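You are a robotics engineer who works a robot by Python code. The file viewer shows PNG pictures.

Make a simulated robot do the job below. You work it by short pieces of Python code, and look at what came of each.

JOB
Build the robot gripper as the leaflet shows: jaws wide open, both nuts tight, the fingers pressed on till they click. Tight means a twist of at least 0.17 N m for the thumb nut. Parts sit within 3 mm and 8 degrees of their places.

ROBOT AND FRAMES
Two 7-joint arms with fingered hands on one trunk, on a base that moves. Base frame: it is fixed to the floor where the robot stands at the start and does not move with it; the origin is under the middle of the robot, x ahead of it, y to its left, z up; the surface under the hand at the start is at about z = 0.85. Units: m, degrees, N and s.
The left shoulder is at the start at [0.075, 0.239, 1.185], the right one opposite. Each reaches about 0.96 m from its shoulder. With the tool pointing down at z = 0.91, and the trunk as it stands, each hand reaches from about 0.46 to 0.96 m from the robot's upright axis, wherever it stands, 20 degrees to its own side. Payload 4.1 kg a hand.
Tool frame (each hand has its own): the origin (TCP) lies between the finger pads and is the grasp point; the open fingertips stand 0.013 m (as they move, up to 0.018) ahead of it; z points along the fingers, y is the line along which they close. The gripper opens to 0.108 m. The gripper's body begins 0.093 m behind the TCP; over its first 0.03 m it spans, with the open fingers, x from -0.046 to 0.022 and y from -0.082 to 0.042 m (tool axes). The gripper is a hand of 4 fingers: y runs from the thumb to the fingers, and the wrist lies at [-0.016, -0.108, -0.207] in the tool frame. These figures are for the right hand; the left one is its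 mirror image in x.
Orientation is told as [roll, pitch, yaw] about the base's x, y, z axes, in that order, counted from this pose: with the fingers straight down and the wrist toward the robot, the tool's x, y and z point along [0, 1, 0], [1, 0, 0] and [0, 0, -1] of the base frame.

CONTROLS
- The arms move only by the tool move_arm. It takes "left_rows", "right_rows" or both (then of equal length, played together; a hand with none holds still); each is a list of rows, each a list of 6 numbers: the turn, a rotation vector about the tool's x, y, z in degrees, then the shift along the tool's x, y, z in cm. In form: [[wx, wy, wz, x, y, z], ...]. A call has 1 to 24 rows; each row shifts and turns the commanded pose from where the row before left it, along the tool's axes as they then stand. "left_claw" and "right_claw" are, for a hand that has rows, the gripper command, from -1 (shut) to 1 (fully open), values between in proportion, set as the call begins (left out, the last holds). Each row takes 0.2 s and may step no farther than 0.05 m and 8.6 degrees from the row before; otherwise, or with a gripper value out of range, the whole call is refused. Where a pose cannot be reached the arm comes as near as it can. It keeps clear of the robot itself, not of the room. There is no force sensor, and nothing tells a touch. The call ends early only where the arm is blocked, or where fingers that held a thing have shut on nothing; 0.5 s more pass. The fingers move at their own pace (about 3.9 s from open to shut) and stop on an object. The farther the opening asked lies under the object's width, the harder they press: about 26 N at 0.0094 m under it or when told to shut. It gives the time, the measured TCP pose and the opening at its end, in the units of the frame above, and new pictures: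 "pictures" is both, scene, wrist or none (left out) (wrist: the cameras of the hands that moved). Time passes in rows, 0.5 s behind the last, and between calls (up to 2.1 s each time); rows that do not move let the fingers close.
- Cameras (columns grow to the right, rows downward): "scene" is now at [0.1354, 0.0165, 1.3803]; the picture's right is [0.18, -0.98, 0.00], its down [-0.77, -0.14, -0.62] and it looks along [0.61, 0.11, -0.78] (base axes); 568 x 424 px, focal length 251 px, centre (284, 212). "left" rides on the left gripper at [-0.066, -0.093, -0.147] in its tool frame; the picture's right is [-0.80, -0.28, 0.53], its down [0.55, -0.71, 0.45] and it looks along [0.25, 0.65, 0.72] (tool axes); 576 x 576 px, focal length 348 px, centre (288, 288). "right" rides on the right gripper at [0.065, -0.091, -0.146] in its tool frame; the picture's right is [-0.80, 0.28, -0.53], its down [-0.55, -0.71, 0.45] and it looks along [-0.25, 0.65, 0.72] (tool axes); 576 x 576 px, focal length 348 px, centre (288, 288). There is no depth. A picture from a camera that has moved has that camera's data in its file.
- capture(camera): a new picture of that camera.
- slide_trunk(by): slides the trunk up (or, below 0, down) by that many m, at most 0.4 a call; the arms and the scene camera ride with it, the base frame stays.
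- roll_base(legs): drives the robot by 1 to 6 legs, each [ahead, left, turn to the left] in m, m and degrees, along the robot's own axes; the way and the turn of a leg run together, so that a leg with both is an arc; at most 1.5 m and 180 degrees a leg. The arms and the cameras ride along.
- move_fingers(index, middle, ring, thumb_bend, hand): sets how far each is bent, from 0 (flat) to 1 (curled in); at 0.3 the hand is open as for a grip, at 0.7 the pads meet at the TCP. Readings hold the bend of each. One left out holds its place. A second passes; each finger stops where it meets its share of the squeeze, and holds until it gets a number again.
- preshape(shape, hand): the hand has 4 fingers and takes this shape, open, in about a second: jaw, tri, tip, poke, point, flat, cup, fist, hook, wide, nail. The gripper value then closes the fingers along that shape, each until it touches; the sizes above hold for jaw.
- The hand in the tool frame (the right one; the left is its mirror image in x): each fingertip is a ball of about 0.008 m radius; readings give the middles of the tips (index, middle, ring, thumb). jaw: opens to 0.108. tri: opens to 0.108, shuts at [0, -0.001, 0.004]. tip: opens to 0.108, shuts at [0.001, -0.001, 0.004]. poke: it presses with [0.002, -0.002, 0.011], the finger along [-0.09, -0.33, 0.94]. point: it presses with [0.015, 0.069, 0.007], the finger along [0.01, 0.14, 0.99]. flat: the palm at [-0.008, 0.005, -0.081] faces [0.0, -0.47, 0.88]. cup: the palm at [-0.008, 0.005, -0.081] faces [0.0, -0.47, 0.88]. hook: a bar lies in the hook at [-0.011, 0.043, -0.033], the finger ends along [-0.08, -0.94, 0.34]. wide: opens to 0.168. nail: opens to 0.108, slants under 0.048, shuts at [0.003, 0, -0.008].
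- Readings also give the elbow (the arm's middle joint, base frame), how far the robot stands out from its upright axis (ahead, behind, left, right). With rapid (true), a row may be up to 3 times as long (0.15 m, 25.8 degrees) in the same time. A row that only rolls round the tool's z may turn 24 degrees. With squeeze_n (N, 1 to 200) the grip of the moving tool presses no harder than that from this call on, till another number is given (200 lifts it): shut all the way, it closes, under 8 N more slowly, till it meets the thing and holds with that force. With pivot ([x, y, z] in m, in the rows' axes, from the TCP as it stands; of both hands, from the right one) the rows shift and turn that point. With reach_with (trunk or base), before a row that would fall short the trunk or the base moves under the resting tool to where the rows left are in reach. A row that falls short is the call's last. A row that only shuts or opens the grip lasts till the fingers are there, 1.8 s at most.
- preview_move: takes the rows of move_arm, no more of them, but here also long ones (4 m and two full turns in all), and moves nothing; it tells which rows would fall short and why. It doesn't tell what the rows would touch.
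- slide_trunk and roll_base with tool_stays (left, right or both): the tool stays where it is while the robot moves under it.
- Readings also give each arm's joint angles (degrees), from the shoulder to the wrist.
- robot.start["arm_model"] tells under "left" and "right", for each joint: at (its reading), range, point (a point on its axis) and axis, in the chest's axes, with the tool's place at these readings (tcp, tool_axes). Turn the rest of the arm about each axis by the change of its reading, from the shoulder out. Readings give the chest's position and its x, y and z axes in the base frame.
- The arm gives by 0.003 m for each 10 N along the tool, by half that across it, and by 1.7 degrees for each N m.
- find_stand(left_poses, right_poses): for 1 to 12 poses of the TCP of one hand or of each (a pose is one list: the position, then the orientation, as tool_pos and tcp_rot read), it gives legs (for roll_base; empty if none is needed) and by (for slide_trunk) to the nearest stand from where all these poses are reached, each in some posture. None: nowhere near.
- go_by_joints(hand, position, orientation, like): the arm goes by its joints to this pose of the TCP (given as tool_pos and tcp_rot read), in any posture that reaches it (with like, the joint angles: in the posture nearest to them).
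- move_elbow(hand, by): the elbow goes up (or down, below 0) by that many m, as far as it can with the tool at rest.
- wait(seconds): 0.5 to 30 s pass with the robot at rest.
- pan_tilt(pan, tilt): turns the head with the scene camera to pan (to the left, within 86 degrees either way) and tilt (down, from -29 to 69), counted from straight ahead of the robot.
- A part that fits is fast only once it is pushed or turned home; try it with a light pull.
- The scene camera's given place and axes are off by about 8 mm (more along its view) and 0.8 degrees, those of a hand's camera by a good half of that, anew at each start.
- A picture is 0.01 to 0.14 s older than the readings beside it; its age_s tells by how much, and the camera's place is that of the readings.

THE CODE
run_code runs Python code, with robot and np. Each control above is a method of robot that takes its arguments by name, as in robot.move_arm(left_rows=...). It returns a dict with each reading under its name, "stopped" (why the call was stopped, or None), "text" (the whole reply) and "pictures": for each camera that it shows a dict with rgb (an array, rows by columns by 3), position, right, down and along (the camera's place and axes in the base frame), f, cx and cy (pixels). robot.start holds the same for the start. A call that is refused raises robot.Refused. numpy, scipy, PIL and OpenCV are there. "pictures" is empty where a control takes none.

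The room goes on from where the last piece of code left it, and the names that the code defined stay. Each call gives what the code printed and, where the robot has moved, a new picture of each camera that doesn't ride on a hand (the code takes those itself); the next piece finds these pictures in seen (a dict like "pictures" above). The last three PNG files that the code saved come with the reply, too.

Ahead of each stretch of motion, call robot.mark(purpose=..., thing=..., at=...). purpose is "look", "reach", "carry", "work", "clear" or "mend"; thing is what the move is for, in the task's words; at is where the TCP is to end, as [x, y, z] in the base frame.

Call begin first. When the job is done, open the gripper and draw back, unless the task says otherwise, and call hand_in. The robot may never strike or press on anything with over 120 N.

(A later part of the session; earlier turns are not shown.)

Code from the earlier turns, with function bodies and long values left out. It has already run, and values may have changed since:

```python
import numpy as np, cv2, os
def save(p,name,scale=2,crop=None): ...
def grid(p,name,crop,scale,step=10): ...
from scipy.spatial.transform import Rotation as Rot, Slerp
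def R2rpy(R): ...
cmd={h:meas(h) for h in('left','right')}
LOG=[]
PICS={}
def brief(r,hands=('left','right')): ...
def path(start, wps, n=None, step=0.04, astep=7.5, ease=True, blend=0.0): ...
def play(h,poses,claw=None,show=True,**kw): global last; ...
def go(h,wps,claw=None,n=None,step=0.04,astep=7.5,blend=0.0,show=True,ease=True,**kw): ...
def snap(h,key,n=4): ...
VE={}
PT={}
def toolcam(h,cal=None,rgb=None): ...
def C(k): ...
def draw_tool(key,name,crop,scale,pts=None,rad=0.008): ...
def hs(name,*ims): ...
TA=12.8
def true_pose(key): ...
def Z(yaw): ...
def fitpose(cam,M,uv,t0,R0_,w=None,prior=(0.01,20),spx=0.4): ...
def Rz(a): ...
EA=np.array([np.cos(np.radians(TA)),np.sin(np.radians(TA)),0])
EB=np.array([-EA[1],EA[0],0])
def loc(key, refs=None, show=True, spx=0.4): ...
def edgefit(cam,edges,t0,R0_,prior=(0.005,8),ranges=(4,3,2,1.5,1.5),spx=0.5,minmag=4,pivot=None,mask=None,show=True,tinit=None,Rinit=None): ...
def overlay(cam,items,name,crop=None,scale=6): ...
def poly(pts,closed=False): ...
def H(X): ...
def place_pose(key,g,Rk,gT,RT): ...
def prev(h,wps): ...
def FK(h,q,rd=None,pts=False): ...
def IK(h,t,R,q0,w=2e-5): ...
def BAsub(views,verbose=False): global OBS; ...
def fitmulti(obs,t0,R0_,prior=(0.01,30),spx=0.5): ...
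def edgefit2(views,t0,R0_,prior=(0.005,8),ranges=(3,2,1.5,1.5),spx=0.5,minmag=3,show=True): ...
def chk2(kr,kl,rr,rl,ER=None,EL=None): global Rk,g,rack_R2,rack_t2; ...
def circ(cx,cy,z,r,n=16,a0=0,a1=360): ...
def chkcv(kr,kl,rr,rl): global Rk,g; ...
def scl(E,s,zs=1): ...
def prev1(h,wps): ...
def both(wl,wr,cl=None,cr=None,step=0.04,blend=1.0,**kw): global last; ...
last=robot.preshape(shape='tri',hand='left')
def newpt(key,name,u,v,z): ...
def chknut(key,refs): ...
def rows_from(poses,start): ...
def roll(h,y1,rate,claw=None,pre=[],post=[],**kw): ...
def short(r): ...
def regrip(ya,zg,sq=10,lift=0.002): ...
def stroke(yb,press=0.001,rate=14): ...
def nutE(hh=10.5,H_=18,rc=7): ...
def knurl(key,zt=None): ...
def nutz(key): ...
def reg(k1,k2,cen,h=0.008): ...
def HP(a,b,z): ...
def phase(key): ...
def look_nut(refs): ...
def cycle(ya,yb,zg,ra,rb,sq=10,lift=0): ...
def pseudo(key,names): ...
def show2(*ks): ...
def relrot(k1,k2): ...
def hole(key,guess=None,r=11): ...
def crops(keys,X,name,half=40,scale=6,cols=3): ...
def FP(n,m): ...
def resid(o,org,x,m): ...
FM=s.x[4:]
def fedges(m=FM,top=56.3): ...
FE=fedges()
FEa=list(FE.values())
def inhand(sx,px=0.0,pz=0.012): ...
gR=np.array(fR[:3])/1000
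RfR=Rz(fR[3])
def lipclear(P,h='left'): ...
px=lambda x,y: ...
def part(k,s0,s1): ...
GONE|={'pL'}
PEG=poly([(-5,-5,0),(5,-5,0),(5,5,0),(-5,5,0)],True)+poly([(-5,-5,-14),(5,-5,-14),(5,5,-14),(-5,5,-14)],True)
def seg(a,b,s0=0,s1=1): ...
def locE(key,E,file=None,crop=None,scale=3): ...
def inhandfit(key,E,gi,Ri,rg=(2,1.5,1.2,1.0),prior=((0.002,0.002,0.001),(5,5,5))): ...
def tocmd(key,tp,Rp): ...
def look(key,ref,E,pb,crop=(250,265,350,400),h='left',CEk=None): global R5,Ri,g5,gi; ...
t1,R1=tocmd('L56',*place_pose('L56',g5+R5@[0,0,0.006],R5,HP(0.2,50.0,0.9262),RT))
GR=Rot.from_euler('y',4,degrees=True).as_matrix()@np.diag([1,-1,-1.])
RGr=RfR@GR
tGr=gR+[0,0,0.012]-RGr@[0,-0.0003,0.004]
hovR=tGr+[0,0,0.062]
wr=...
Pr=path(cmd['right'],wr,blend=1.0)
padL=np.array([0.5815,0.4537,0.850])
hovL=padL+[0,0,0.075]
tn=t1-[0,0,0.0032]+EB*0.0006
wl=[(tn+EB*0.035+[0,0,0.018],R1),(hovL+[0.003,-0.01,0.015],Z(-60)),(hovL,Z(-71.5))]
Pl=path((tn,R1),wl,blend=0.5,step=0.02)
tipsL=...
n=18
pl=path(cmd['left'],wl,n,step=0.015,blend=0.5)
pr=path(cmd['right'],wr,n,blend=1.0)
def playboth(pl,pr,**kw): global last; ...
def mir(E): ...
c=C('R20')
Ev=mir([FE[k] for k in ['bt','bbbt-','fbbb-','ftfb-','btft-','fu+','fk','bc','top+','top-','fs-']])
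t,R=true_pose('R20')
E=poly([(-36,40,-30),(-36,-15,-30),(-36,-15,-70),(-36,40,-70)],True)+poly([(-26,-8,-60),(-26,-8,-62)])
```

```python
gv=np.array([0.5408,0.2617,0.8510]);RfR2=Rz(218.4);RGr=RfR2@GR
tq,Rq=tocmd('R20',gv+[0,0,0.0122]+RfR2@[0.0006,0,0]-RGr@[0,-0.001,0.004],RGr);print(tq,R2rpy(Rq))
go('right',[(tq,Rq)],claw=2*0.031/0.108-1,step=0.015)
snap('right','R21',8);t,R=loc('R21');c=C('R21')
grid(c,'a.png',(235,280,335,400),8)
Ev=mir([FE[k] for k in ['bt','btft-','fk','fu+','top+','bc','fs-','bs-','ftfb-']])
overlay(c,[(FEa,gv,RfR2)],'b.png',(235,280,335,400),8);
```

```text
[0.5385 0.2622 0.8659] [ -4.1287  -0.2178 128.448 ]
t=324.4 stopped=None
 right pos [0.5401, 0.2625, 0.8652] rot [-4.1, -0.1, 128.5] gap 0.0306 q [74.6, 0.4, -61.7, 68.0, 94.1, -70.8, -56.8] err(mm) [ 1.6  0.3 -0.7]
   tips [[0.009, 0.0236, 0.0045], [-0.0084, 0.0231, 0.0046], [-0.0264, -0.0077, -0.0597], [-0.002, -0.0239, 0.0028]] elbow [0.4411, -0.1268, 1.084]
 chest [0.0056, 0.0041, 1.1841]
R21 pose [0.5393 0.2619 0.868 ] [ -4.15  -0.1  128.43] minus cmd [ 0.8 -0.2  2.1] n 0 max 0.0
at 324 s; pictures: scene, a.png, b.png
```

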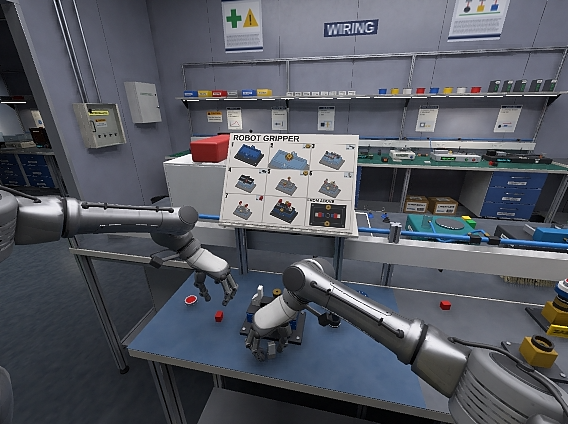

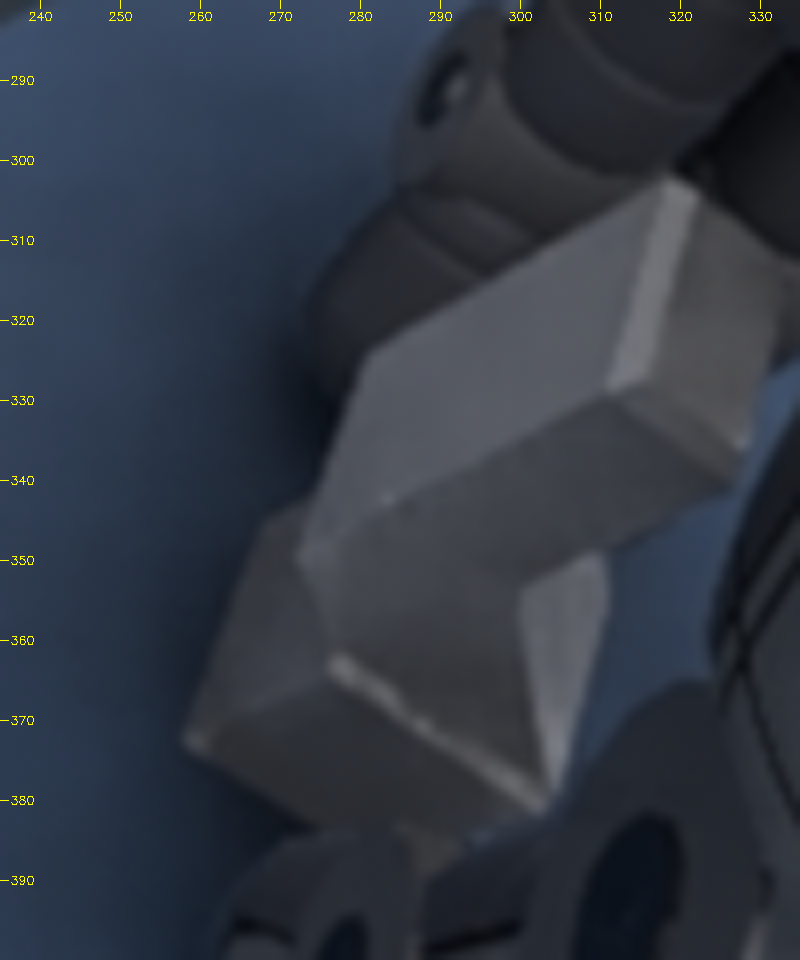

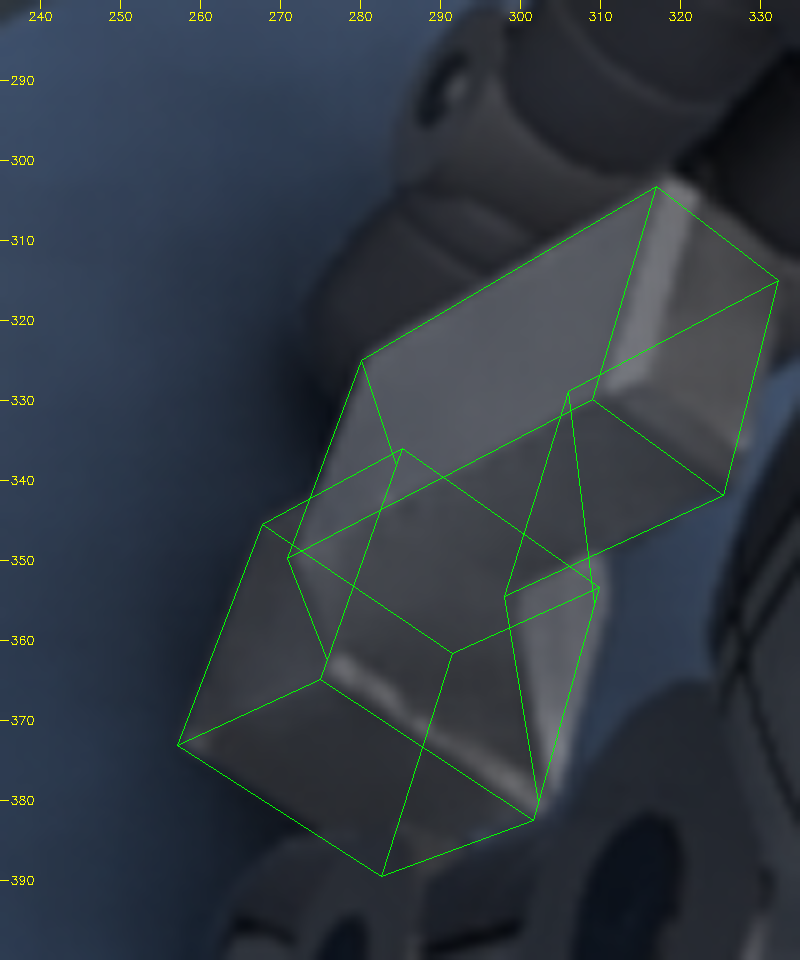

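```python
EHR=mir([FE[k] for k in ['fk','fu+','top+','bc','fs-','top-','ftfb-','fb','bu-','fu-']]+[part('bt',0,0.55),part('btft-',0.55,1),part('bs-',0.35,1),part('fbbb-',0,0.3)])
g3,R3=edgefit(c,EHR,gv+[0,0,0.001],RfR2,prior=((0.002,0.002,0.002),(0.3,0.3,1)),ranges=(2,1.5,1.2),minmag=2.5)
tips=np.array(last['right_fingertips'])
print((((t+tips@R.T)-g3)@R3*1000).round(1))
overlay(c,[(EHR,g3,R3)],'b.png',(235,280,345,410),7)
draw_tool('R21','a.png',(235,280,345,430),6)
snap('left','L61',6);save(PICS['L61'],'c.png',4,(190,20,430,240))
```

```text
edgefit [0.5406 0.2606 0.8532] [   0.11   -0.12 -140.85] sd [0.08 0.27 0.35] [0.16 0.1  0.23] n 180 185 med 0.19 dpivot [-0.2 -1.1  1.2]
[[  8.5 -25.6   9.8]
 [ -8.8 -24.8  11. ]
 [-21.6   6.4  76.3]
 [ -1.7  22.1  12.1]]
at 324 s; pictures: b.png, a.png, c.png
```

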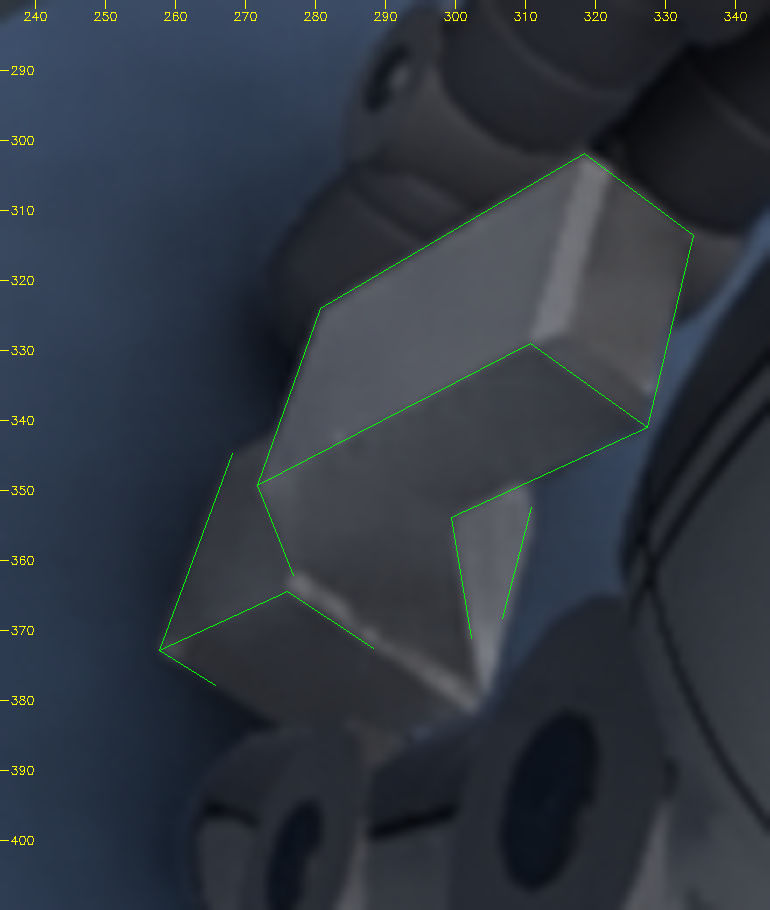

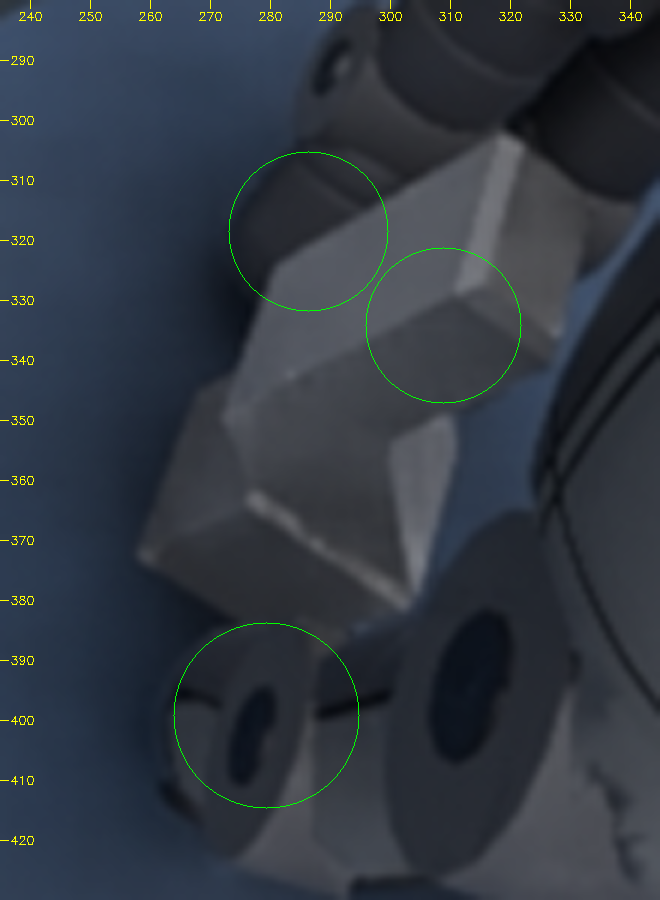

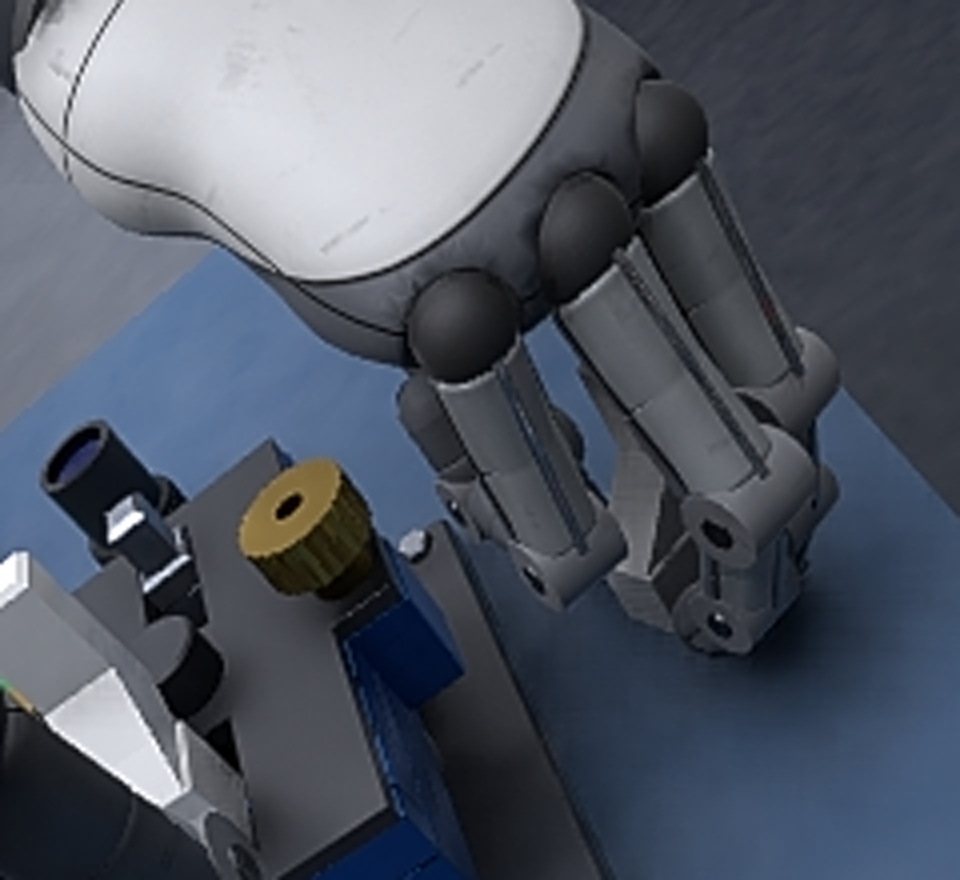

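```python
tq=tq+[0,0,0.001]
play('right',[(tq,Rq)]*5,claw=-1,squeeze_n=16)
gi=R.T@(g3-[0,0,0.001]-t);Ri=R.T@R3
snap('right','R22',8);t,R=loc('R22');c=C('R22')
grid(c,'a.png',(235,280,345,410),8)
gi,Ri,g5,R5=inhandfit('R22',EHR,gi,Ri,rg=(3,2,1.5,1.2))
overlay(c,[(EHR,g5,R5)],'b.png',(235,280,345,410),8)
tips=np.array(last['right_fingertips']);print((((t+tips@R.T)-g5)@R5*1000).round(1))
```

```text
t=325.9 stopped=None
 right pos [0.5397, 0.2631, 0.8667] rot [-4.1, 0.0, 128.5] gap 0.0131 q [74.8, 0.3, -61.7, 67.9, 94.0, -70.9, -56.7] err(mm) [ 1.2  0.9 -0.2]
   tips [[0.0087, 0.0141, 0.0053], [-0.0113, 0.0135, 0.004], [-0.0265, -0.0073, -0.0646], [-0.0006, -0.0148, 0.0028]] elbow [0.443, -0.1251, 1.0831]
 chest [0.0056, 0.0041, 1.1841]
R22 pose [0.5402 0.2641 0.8667] [ -4.04   0.1  128.41] minus cmd [ 1.6  1.9 -0.2] n 0 max 0.0
edgefit [ 0.0021 -0.0016  0.0151] [-178.67    5.39   -3.26] sd [0.22 0.31 0.52] [0.26 0.2  0.55] n 73 186 med 0.34 dpivot [ 1.1  0.3 -0.7]
part [-96.  -14.5] z 0.8515 tilt to a,b [0.4 2.1] yaw -138.3
[[  6.6 -15.8   9.6]
 [-13.1 -14.   12.7]
 [-20.6   9.2  81.8]
 [ -0.8  13.6  12.1]]
at 326 s; pictures: scene, a.png, b.png
```

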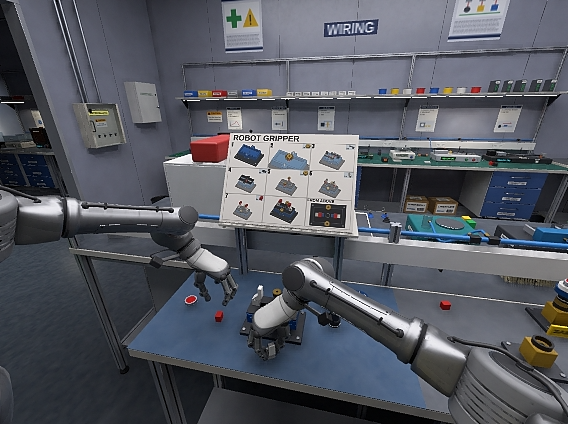

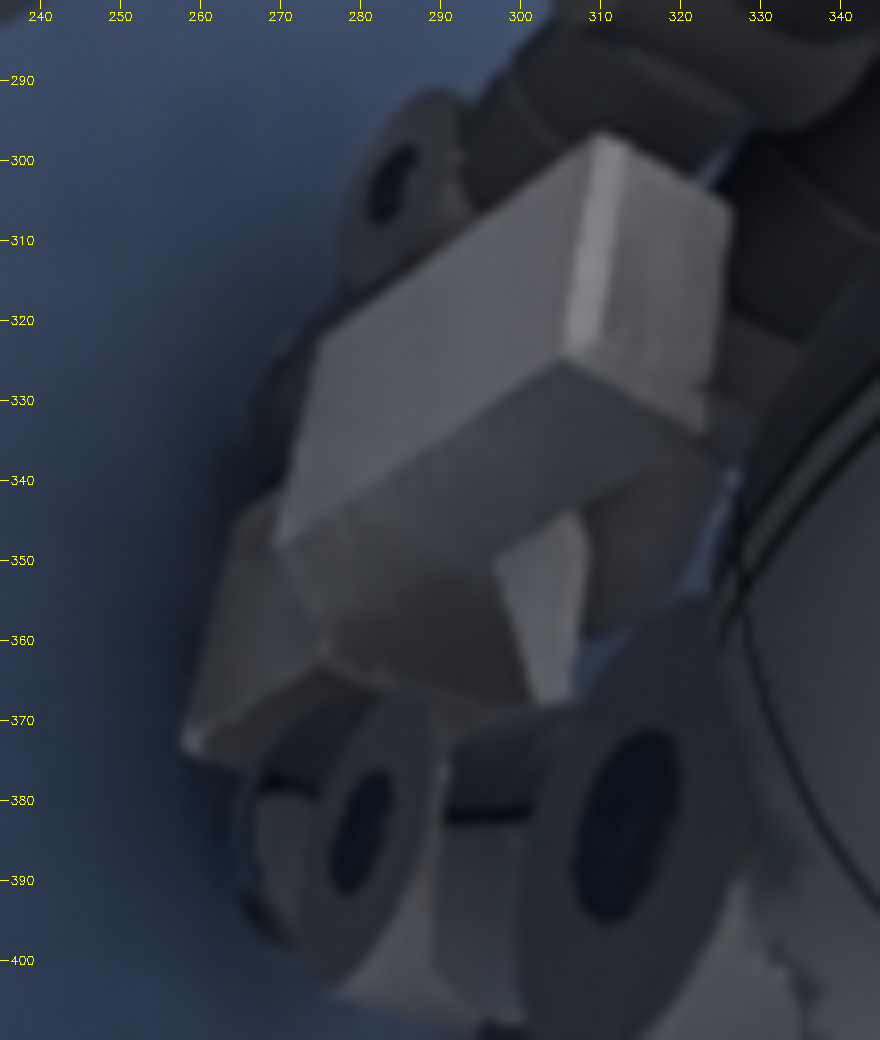

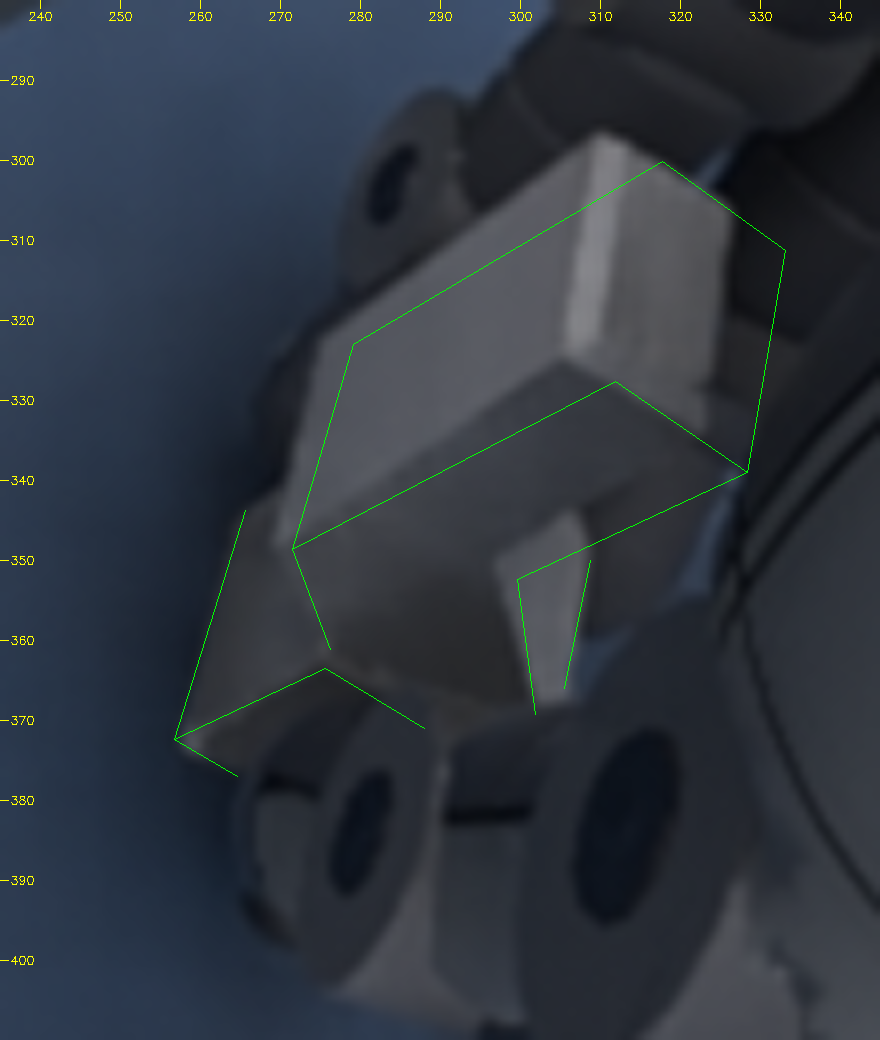

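```python
def manfit(key,names,x0,y0,s,gi,Ri):
    tc=toolcam(PICS[key]['hand'],rgb=PICS[key]['rgb'])
    return fitpose(tc,[FP(n,FM) for n in names],[(x0+v[0]/s,y0+v[1]/s) for v in names.values()],gi,Ri,prior=((0.003,0.003,0.001),(8,8,10)))
gi,Ri=manfit('R22',{'fb+':(180,750),'fk+':(273,545),'fk-':(320,337),'fc+':(563,357),'fc-':(596,130),'bc-':(735,207),'bk+':(492,557),'fb-':(237,515)},235,280,8,gi,Ri)
EHR=mir([FE[k] for k in ['fk','fu+','top+','bc','fs-','top-','ftfb-','fb','bu-','fu-']]+[part('bt',0,0.55),part('bs-',0.4,1),part('fbbb-',0,0.25)])
gi,Ri,g5,R5=inhandfit('R22',EHR,gi,Ri,rg=(1.5,1.2,1.0))
print((((t+tips@R.T)-g5)@R5*1000).round(1))
snap('right','R23',8);t,R=loc('R23');c=C('R23')
gi,Ri,g5,R5=inhandfit('R23',EHR,gi,Ri,rg=(3,2,1.5,1.2,1.0))
overlay(c,[(EHR,g5,R5)],'b.png',(235,280,345,410),8);
```

```text
fit t [ 0.0019 -0.0013  0.0148] eul [-177.7    1.6   -6.4] sd [0.3 0.4 0.6] [0.3 0.2 0.5] res [ 0.  -0.3 -0.3  0.4 -0.1  0.2 -0.  -0.5  0.4 -0.1 -0.4  0.2  0.4  0.2  0.  -0.2]
edgefit [ 0.0018 -0.0014  0.0147] [-177.86    1.46   -6.5 ] sd [0.13 0.25 0.37] [0.18 0.11 0.23] n 170 179 med 0.18 dpivot [-0.1 -0.1 -0.1]
part [-95.9 -14.3] z 0.8519 tilt to a,b [-3.6  0.9] yaw -135.1
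[[  5.3 -15.8   9.9]
 [-14.4 -12.9  11.6]
 [-25.4  12.   79.6]
 [ -0.6  14.   11.4]]
R23 pose [0.5402 0.2641 0.8667] [ -4.04   0.1  128.41] minus cmd [ 1.6  1.9 -0.2] n 0 max 0.0
edgefit [ 0.0018 -0.0014  0.0147] [-177.84    1.45   -6.53] sd [0.13 0.25 0.36] [0.18 0.11 0.23] n 171 179 med 0.18 dpivot [-0. -0.  0.]
part [-95.9 -14.3] z 0.8519 tilt to a,b [-3.6  0.9] yaw -135.0
at 326 s; pictures: b.png
```

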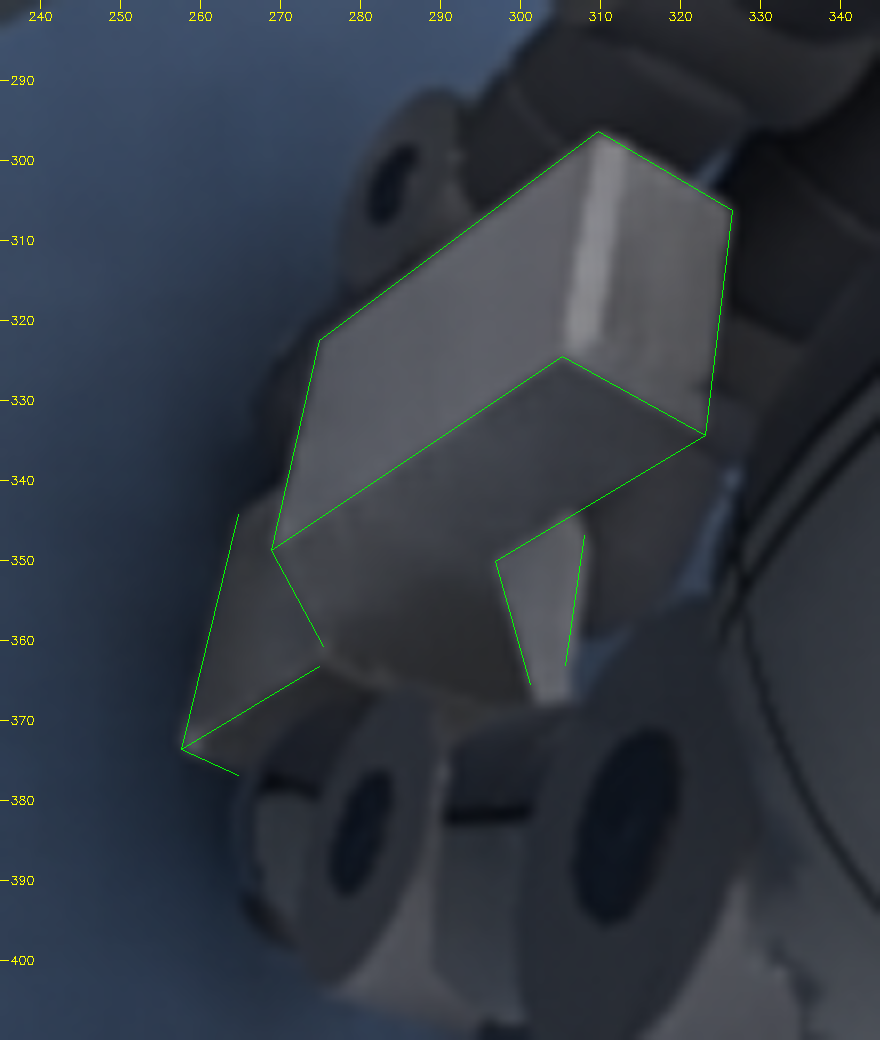

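```python
RTr=Rz(TA+90)
tp,Rp=place_pose('R23',g5,R5,HP(0.5,-50.1,0.938),RTr);print(tp,R2rpy(Rp))
t0,R0c=cmd['right'];sl=Slerp([0,1],Rot.from_matrix([R0c,Rp]))
wps=[(t0+[0,0,0.075],R0c),(t0+[0.02,-0.012,0.105],sl(0.25).as_matrix()),(tp+[-0.008,-0.003,0.012],sl(0.95).as_matrix()),(tp,Rp)]
P=[(t0+[0,0,0.004],R0c)]+path((t0+[0,0,0.004],R0c),wps,step=0.025,blend=0.8)
print(len(P),lipclear(P,'right'))
prev1('right',wps+[(tp-[0,0,0.03],Rp)])
assert len(P)<=24
robot.mark(purpose='carry',thing='right white finger',at=[float(x) for x in tp-[0,0,0.02]])
play('right',P)
GONE|={'pR','fingR'}
snap('right','R24',8);t,R=loc('R24',['R11','L54','L28']);c=C('R24')
save(c,'a.png',2)
gi,Ri,g5,R5=inhandfit('R24',EHR,gi,Ri,rg=(4,3,2,1.5,1.2,1.0))
overlay(c,[(EHR,g5,R5),(PEG,HP(0.5,-50.1,0.930),Rz(TA))],'b.png',(235,280,345,410),8)
snap('left','L62',8);save(PICS['L62'],'c.png',5,(140,40,340,240))
```

```text
[0.6434 0.2475 0.9528] [-1.1965 -2.3099  6.2673]
22 [0.146 0.146 0.146 0.146 0.15  0.159 0.168 0.178 0.184 0.176 0.168 0.16  0.153 0.147 0.141 0.136 0.131 0.127 0.123 0.12  0.115 0.11 ]
every row is in reach
t=330.8 stopped=None
 right pos [0.6432, 0.247, 0.9529] rot [-1.5, -2.3, 6.2] gap 0.0121 q [78.6, -2.0, -67.5, 75.6, 32.9, -90.2, 80.8] err(mm) [-0.2 -0.5  0.1]
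   tips [[0.0088, 0.0129, 0.0053], [-0.0096, 0.0146, 0.0031], [-0.0268, -0.0048, -0.0709], [-0.0002, -0.0161, 0.0029]] elbow [0.4402, -0.103, 1.0998]
 chest [0.0054, 0.0035, 1.1849]
R24 {'boltNR': (-1.9, 2.4, 0.99), 's8_17': (-2.4, 0.5, 0.98), 's8_-17': (-1.5, 1.4, 0.96)}
R24 pose [0.6437 0.2484 0.9532] [-1.4  -2.22  6.12] minus cmd [0.3 0.9 0.4] n 3 max 1.1
edgefit [ 0.002  -0.0016  0.015 ] [-179.51    0.85   -8.95] sd [0.13 0.24 0.36] [0.17 0.11 0.24] n 174 179 med 0.19 dpivot [ 0.2 -0.2  0.3]
part [  0.8 -49.2] z 0.9381 tilt to a,b [-1.5  0.8] yaw 105.0
at 331 s; pictures: scene, a.png, b.png, c.png
```

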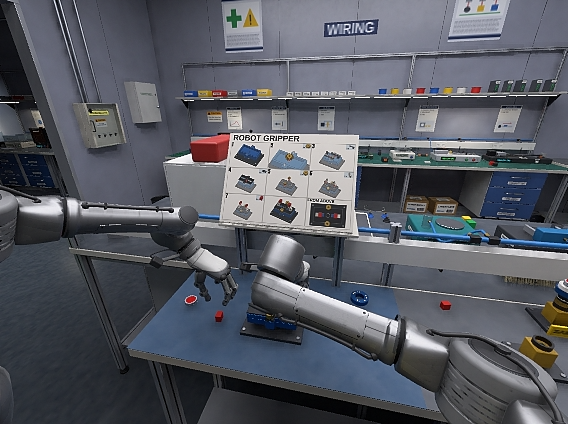

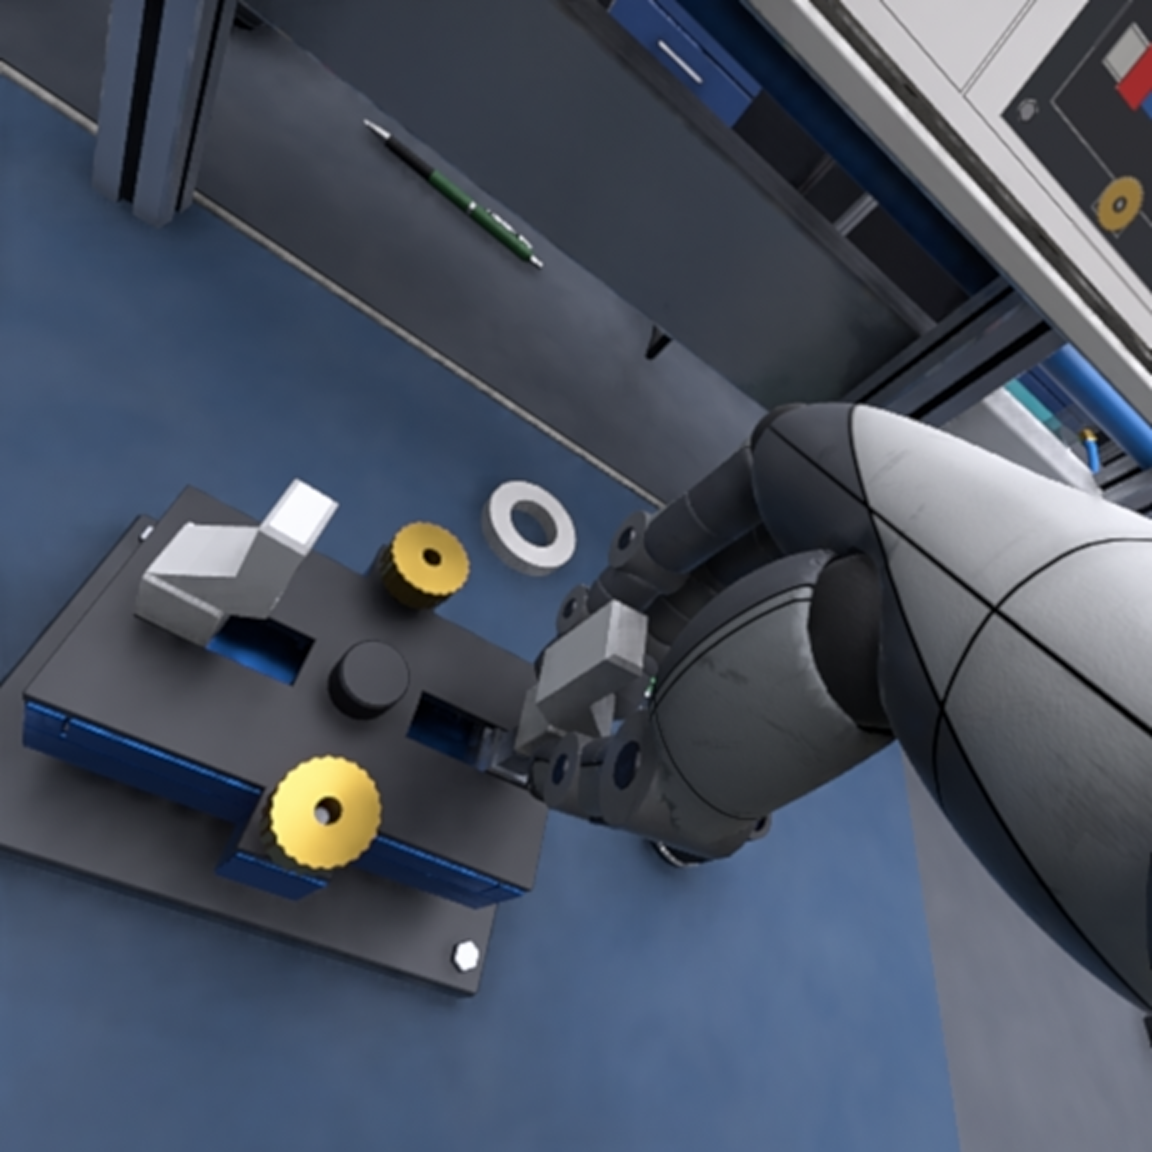

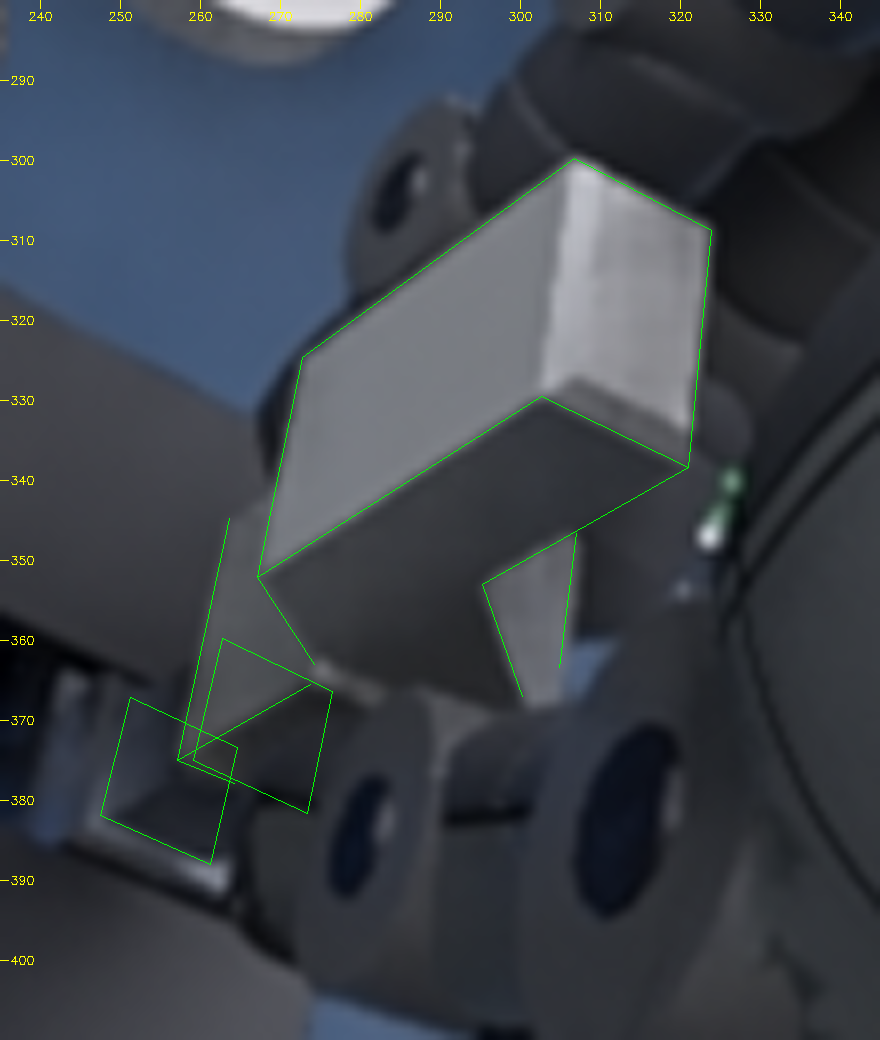

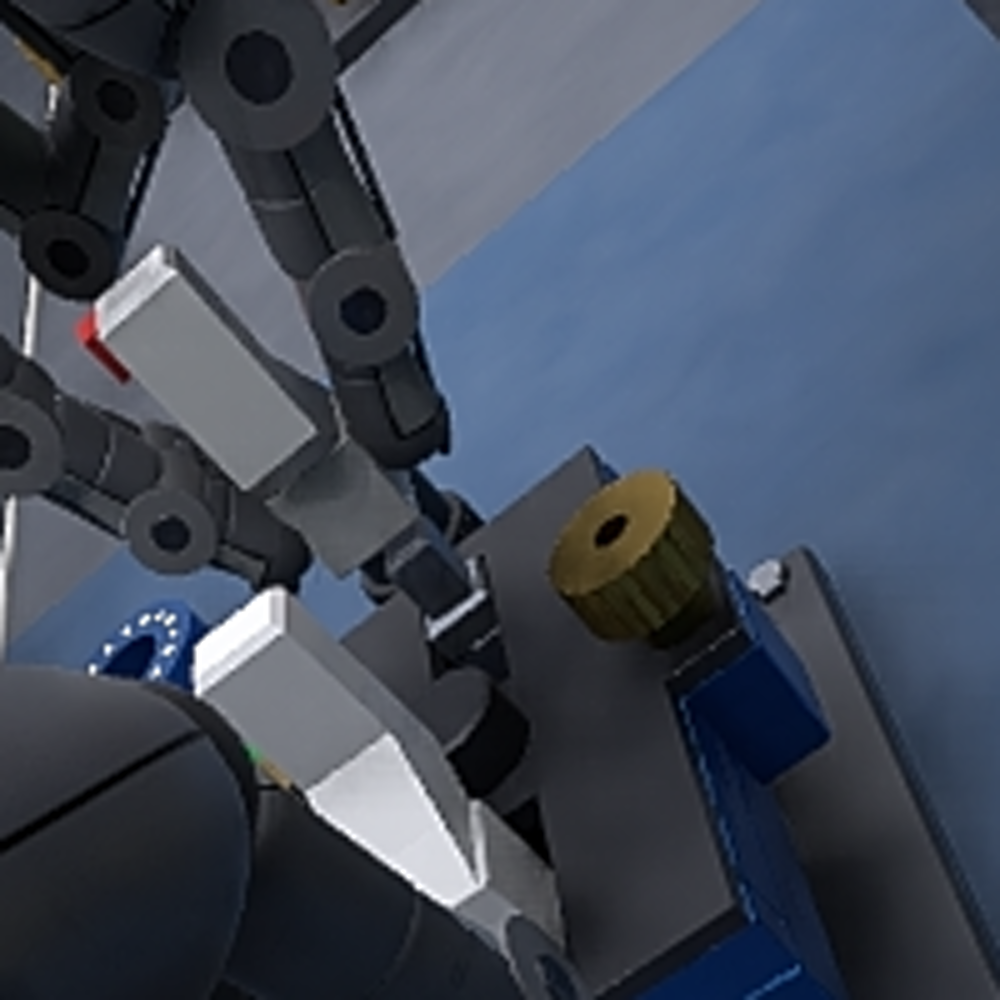

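```python
CER=[seg('cNL','cFL',0,1),seg('cFL','cFR',0,0.2),seg('cFL','cFR',0.68,0.9),seg('cNR','cFR',0,0.22),seg('s-7_17','s-7_59',0.05,0.5),seg('s8_17','s8_59',0.0,0.2),seg('s-7_17','s8_17'),seg('s-7_-17','s-7_-58',0.05,0.45),seg('s8_-17','s8_-58',0,0.5),seg('s-7_-17','s8_-17')]
t,R=locE('R24',CER,'a.png',(0,230,290,470),4);c=C('R24')
gi,Ri,g5,R5=inhandfit('R24',EHR,gi,Ri,rg=(1.2,1.0))
a=overlay(c,[(PEG[4:],HP(0.5,-50.1,0.930),Rz(TA))],'b.png',(232,350,282,400),12)
c2=C('L62');VE['L62']=VE['L60'];c2=C('L62')
PEGV=[(np.array([x,y,-0.014]),np.array([x,y,-0.002])) for x in(-.005,.005) for y in(-.005,.005)]
b=overlay(c2,[(PEG[4:]+PEGV,HP(0.5,-50.1,0.930),Rz(TA)),([FE[k] for k in['fb','ftfb+','ftfb-','fk']],g5,R5)],'b.png',(192,125,242,175),12)
hs('b.png',a,b)
EL=[FE[k] for k in ['bt','bb','bbbt-','fbbb-','ftfb-','btft-','fu-','fc','top+','top-','bs+','bs-','fs-']]
gl,Rl=edgefit(c,EL,HP(0.2,49.7,0.918),Rz(-78.5),prior=((0.002,0.002,0.002),(1,1,3)),ranges=(3,2,1.5,1.2));print(H(gl))
overlay(c,[(EL,gl,Rl)],'c.png',None,7);
```

```text
edgefit [0.631  0.2978 0.9092] [ 0.02 -0.08 -0.22] sd [0.07 0.04 0.11] [0.1  0.11 0.07] n 218 251 med 0.15 dpivot [0.2 0.2 0.6]
R24 pose [0.6437 0.2482 0.9526] [-1.42 -2.14  6.34] minus cmd [ 0.3  0.7 -0.2]
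edgefit [ 0.002  -0.0016  0.0149] [-179.54    0.83   -8.9 ] sd [0.13 0.24 0.36] [0.17 0.11 0.24] n 173 176 med 0.18 dpivot [ 0.  -0.  -0.1]
part [  0.7 -49.3] z 0.9376 tilt to a,b [-1.5  0.8] yaw 105.2
edgefit [0.6194 0.3462 0.9197] [  0.32   0.1  -79.92] sd [0.15 0.11 0.34] [0.1  0.13 0.21] n 224 248 med 0.18 dpivot [-0.6  0.1  1.7]
[-0.4 49.9 11.1]
at 331 s; pictures: a.png, b.png, c.png
```

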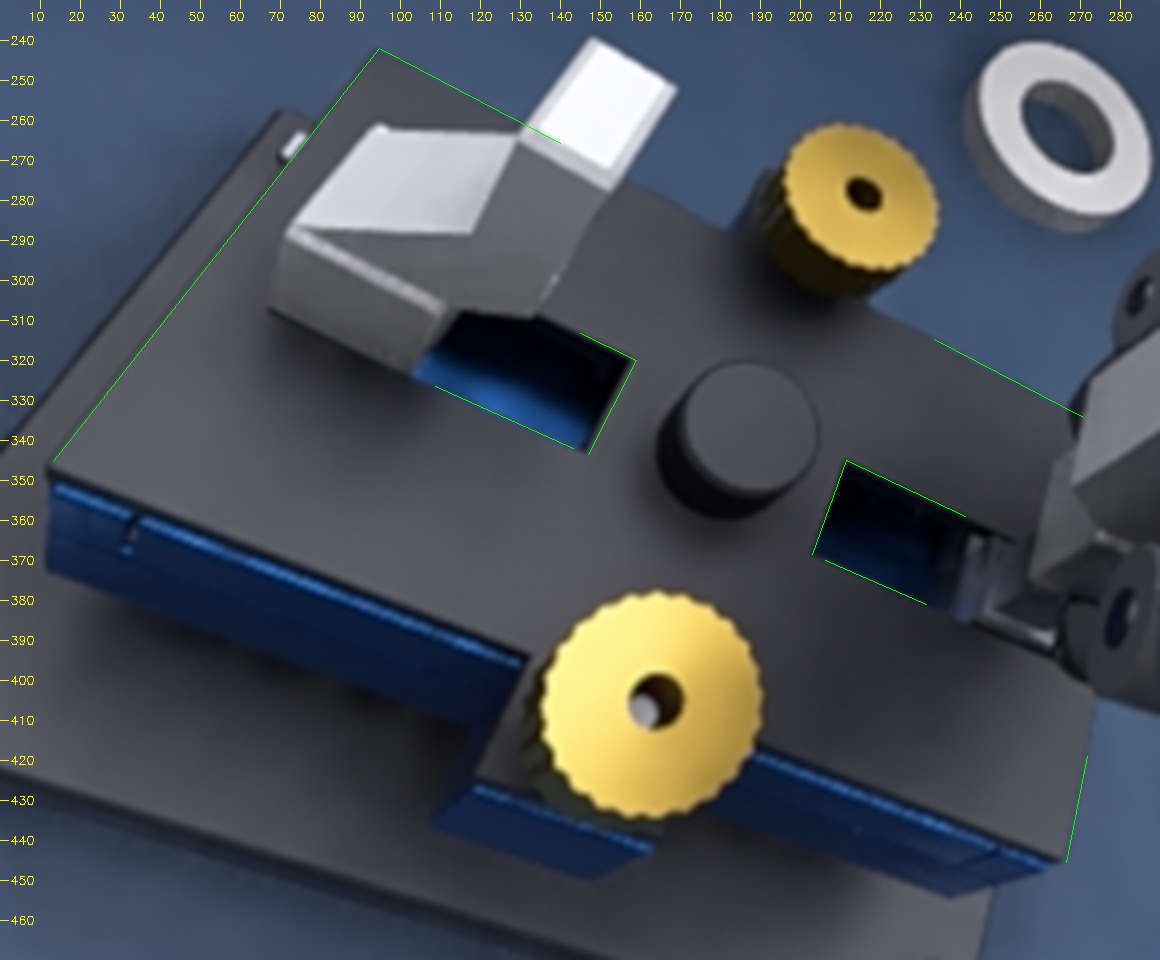

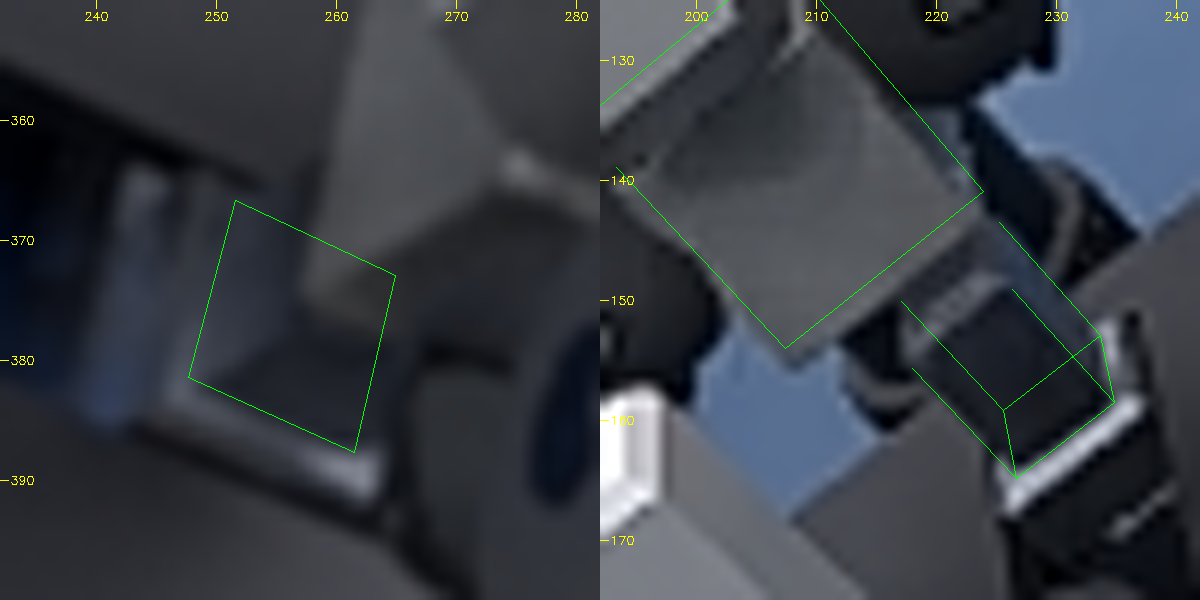

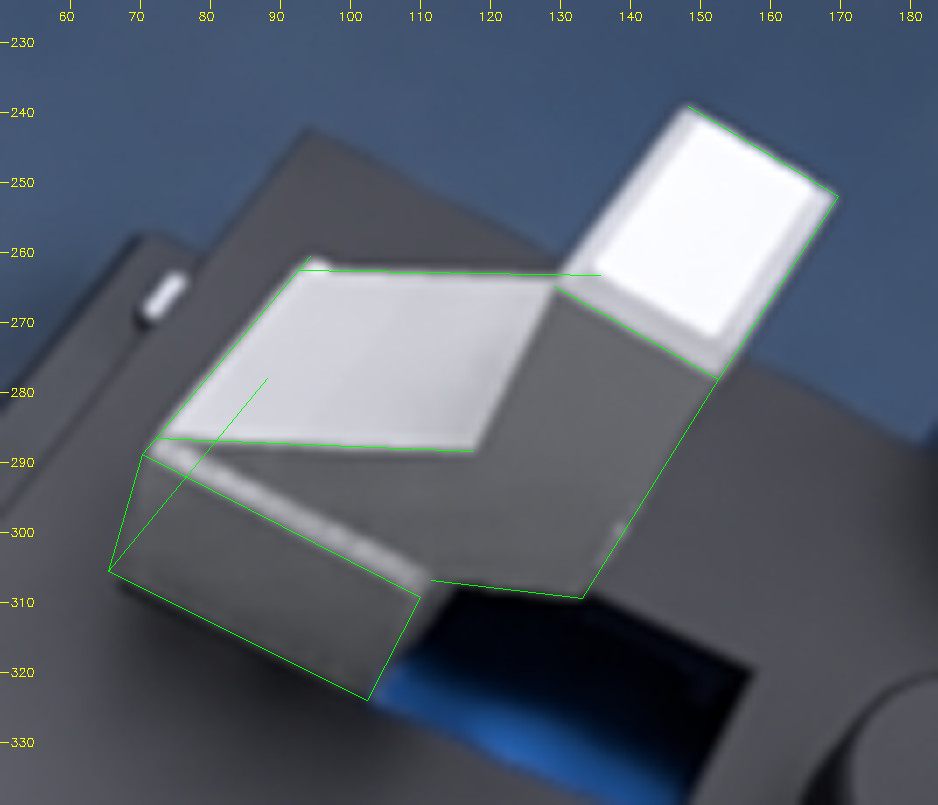

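```python
E2=[FE[k] for k in['fb','ftfb+','ftfb-','fk','fu+','fu-','fc','bu+']]
g6,R6=edgefit2([(c,EHR),(c2,E2)],g5,R5,ranges=(2.5,2,1.5,1.2));print(H(g6),np.degrees([R6[:,2]@EA,R6[:,2]@EB]).round(1))
E3=[FE[k] for k in['bk','bu-','bs-','bc','fu-','btft-','ftfb-','bs+']]
gl2,Rl2=edgefit2([(c,EL),(c2,E3)],gl-[0,0,0.002],Rl,ranges=(3,2,1.5,1.2));print(H(gl2),np.degrees([Rl2[:,2]@EA,Rl2[:,2]@EB]).round(1))
overlay(c2,[(E2,g6,R6),(E3,gl2,Rl2)],'a.png',(150,80,270,240),7);
overlay(c,[(EHR,g6,R6),(EL,gl2,Rl2)],'b.png',(55,230,335,390),4);
```

```text
edgefit [0.6439 0.2492 0.9354] [ -0.41   0.16 105.77] sd [0.12 0.07 0.08] [0.09 0.15 0.25] n [(159, 176), (122, 124)] med 0.18
[  2.  -50.1  26.8] [-0.4  0.1]
edgefit [0.6205 0.3472 0.9168] [ -0.78   0.9  -79.13] sd [0.06 0.06 0.07] [0.08 0.11 0.19] n [(218, 246), (114, 129)] med 0.27
[ 0.9 50.7  8.2] [ 0.7 -0.9]
at 331 s; pictures: a.png, b.png
```

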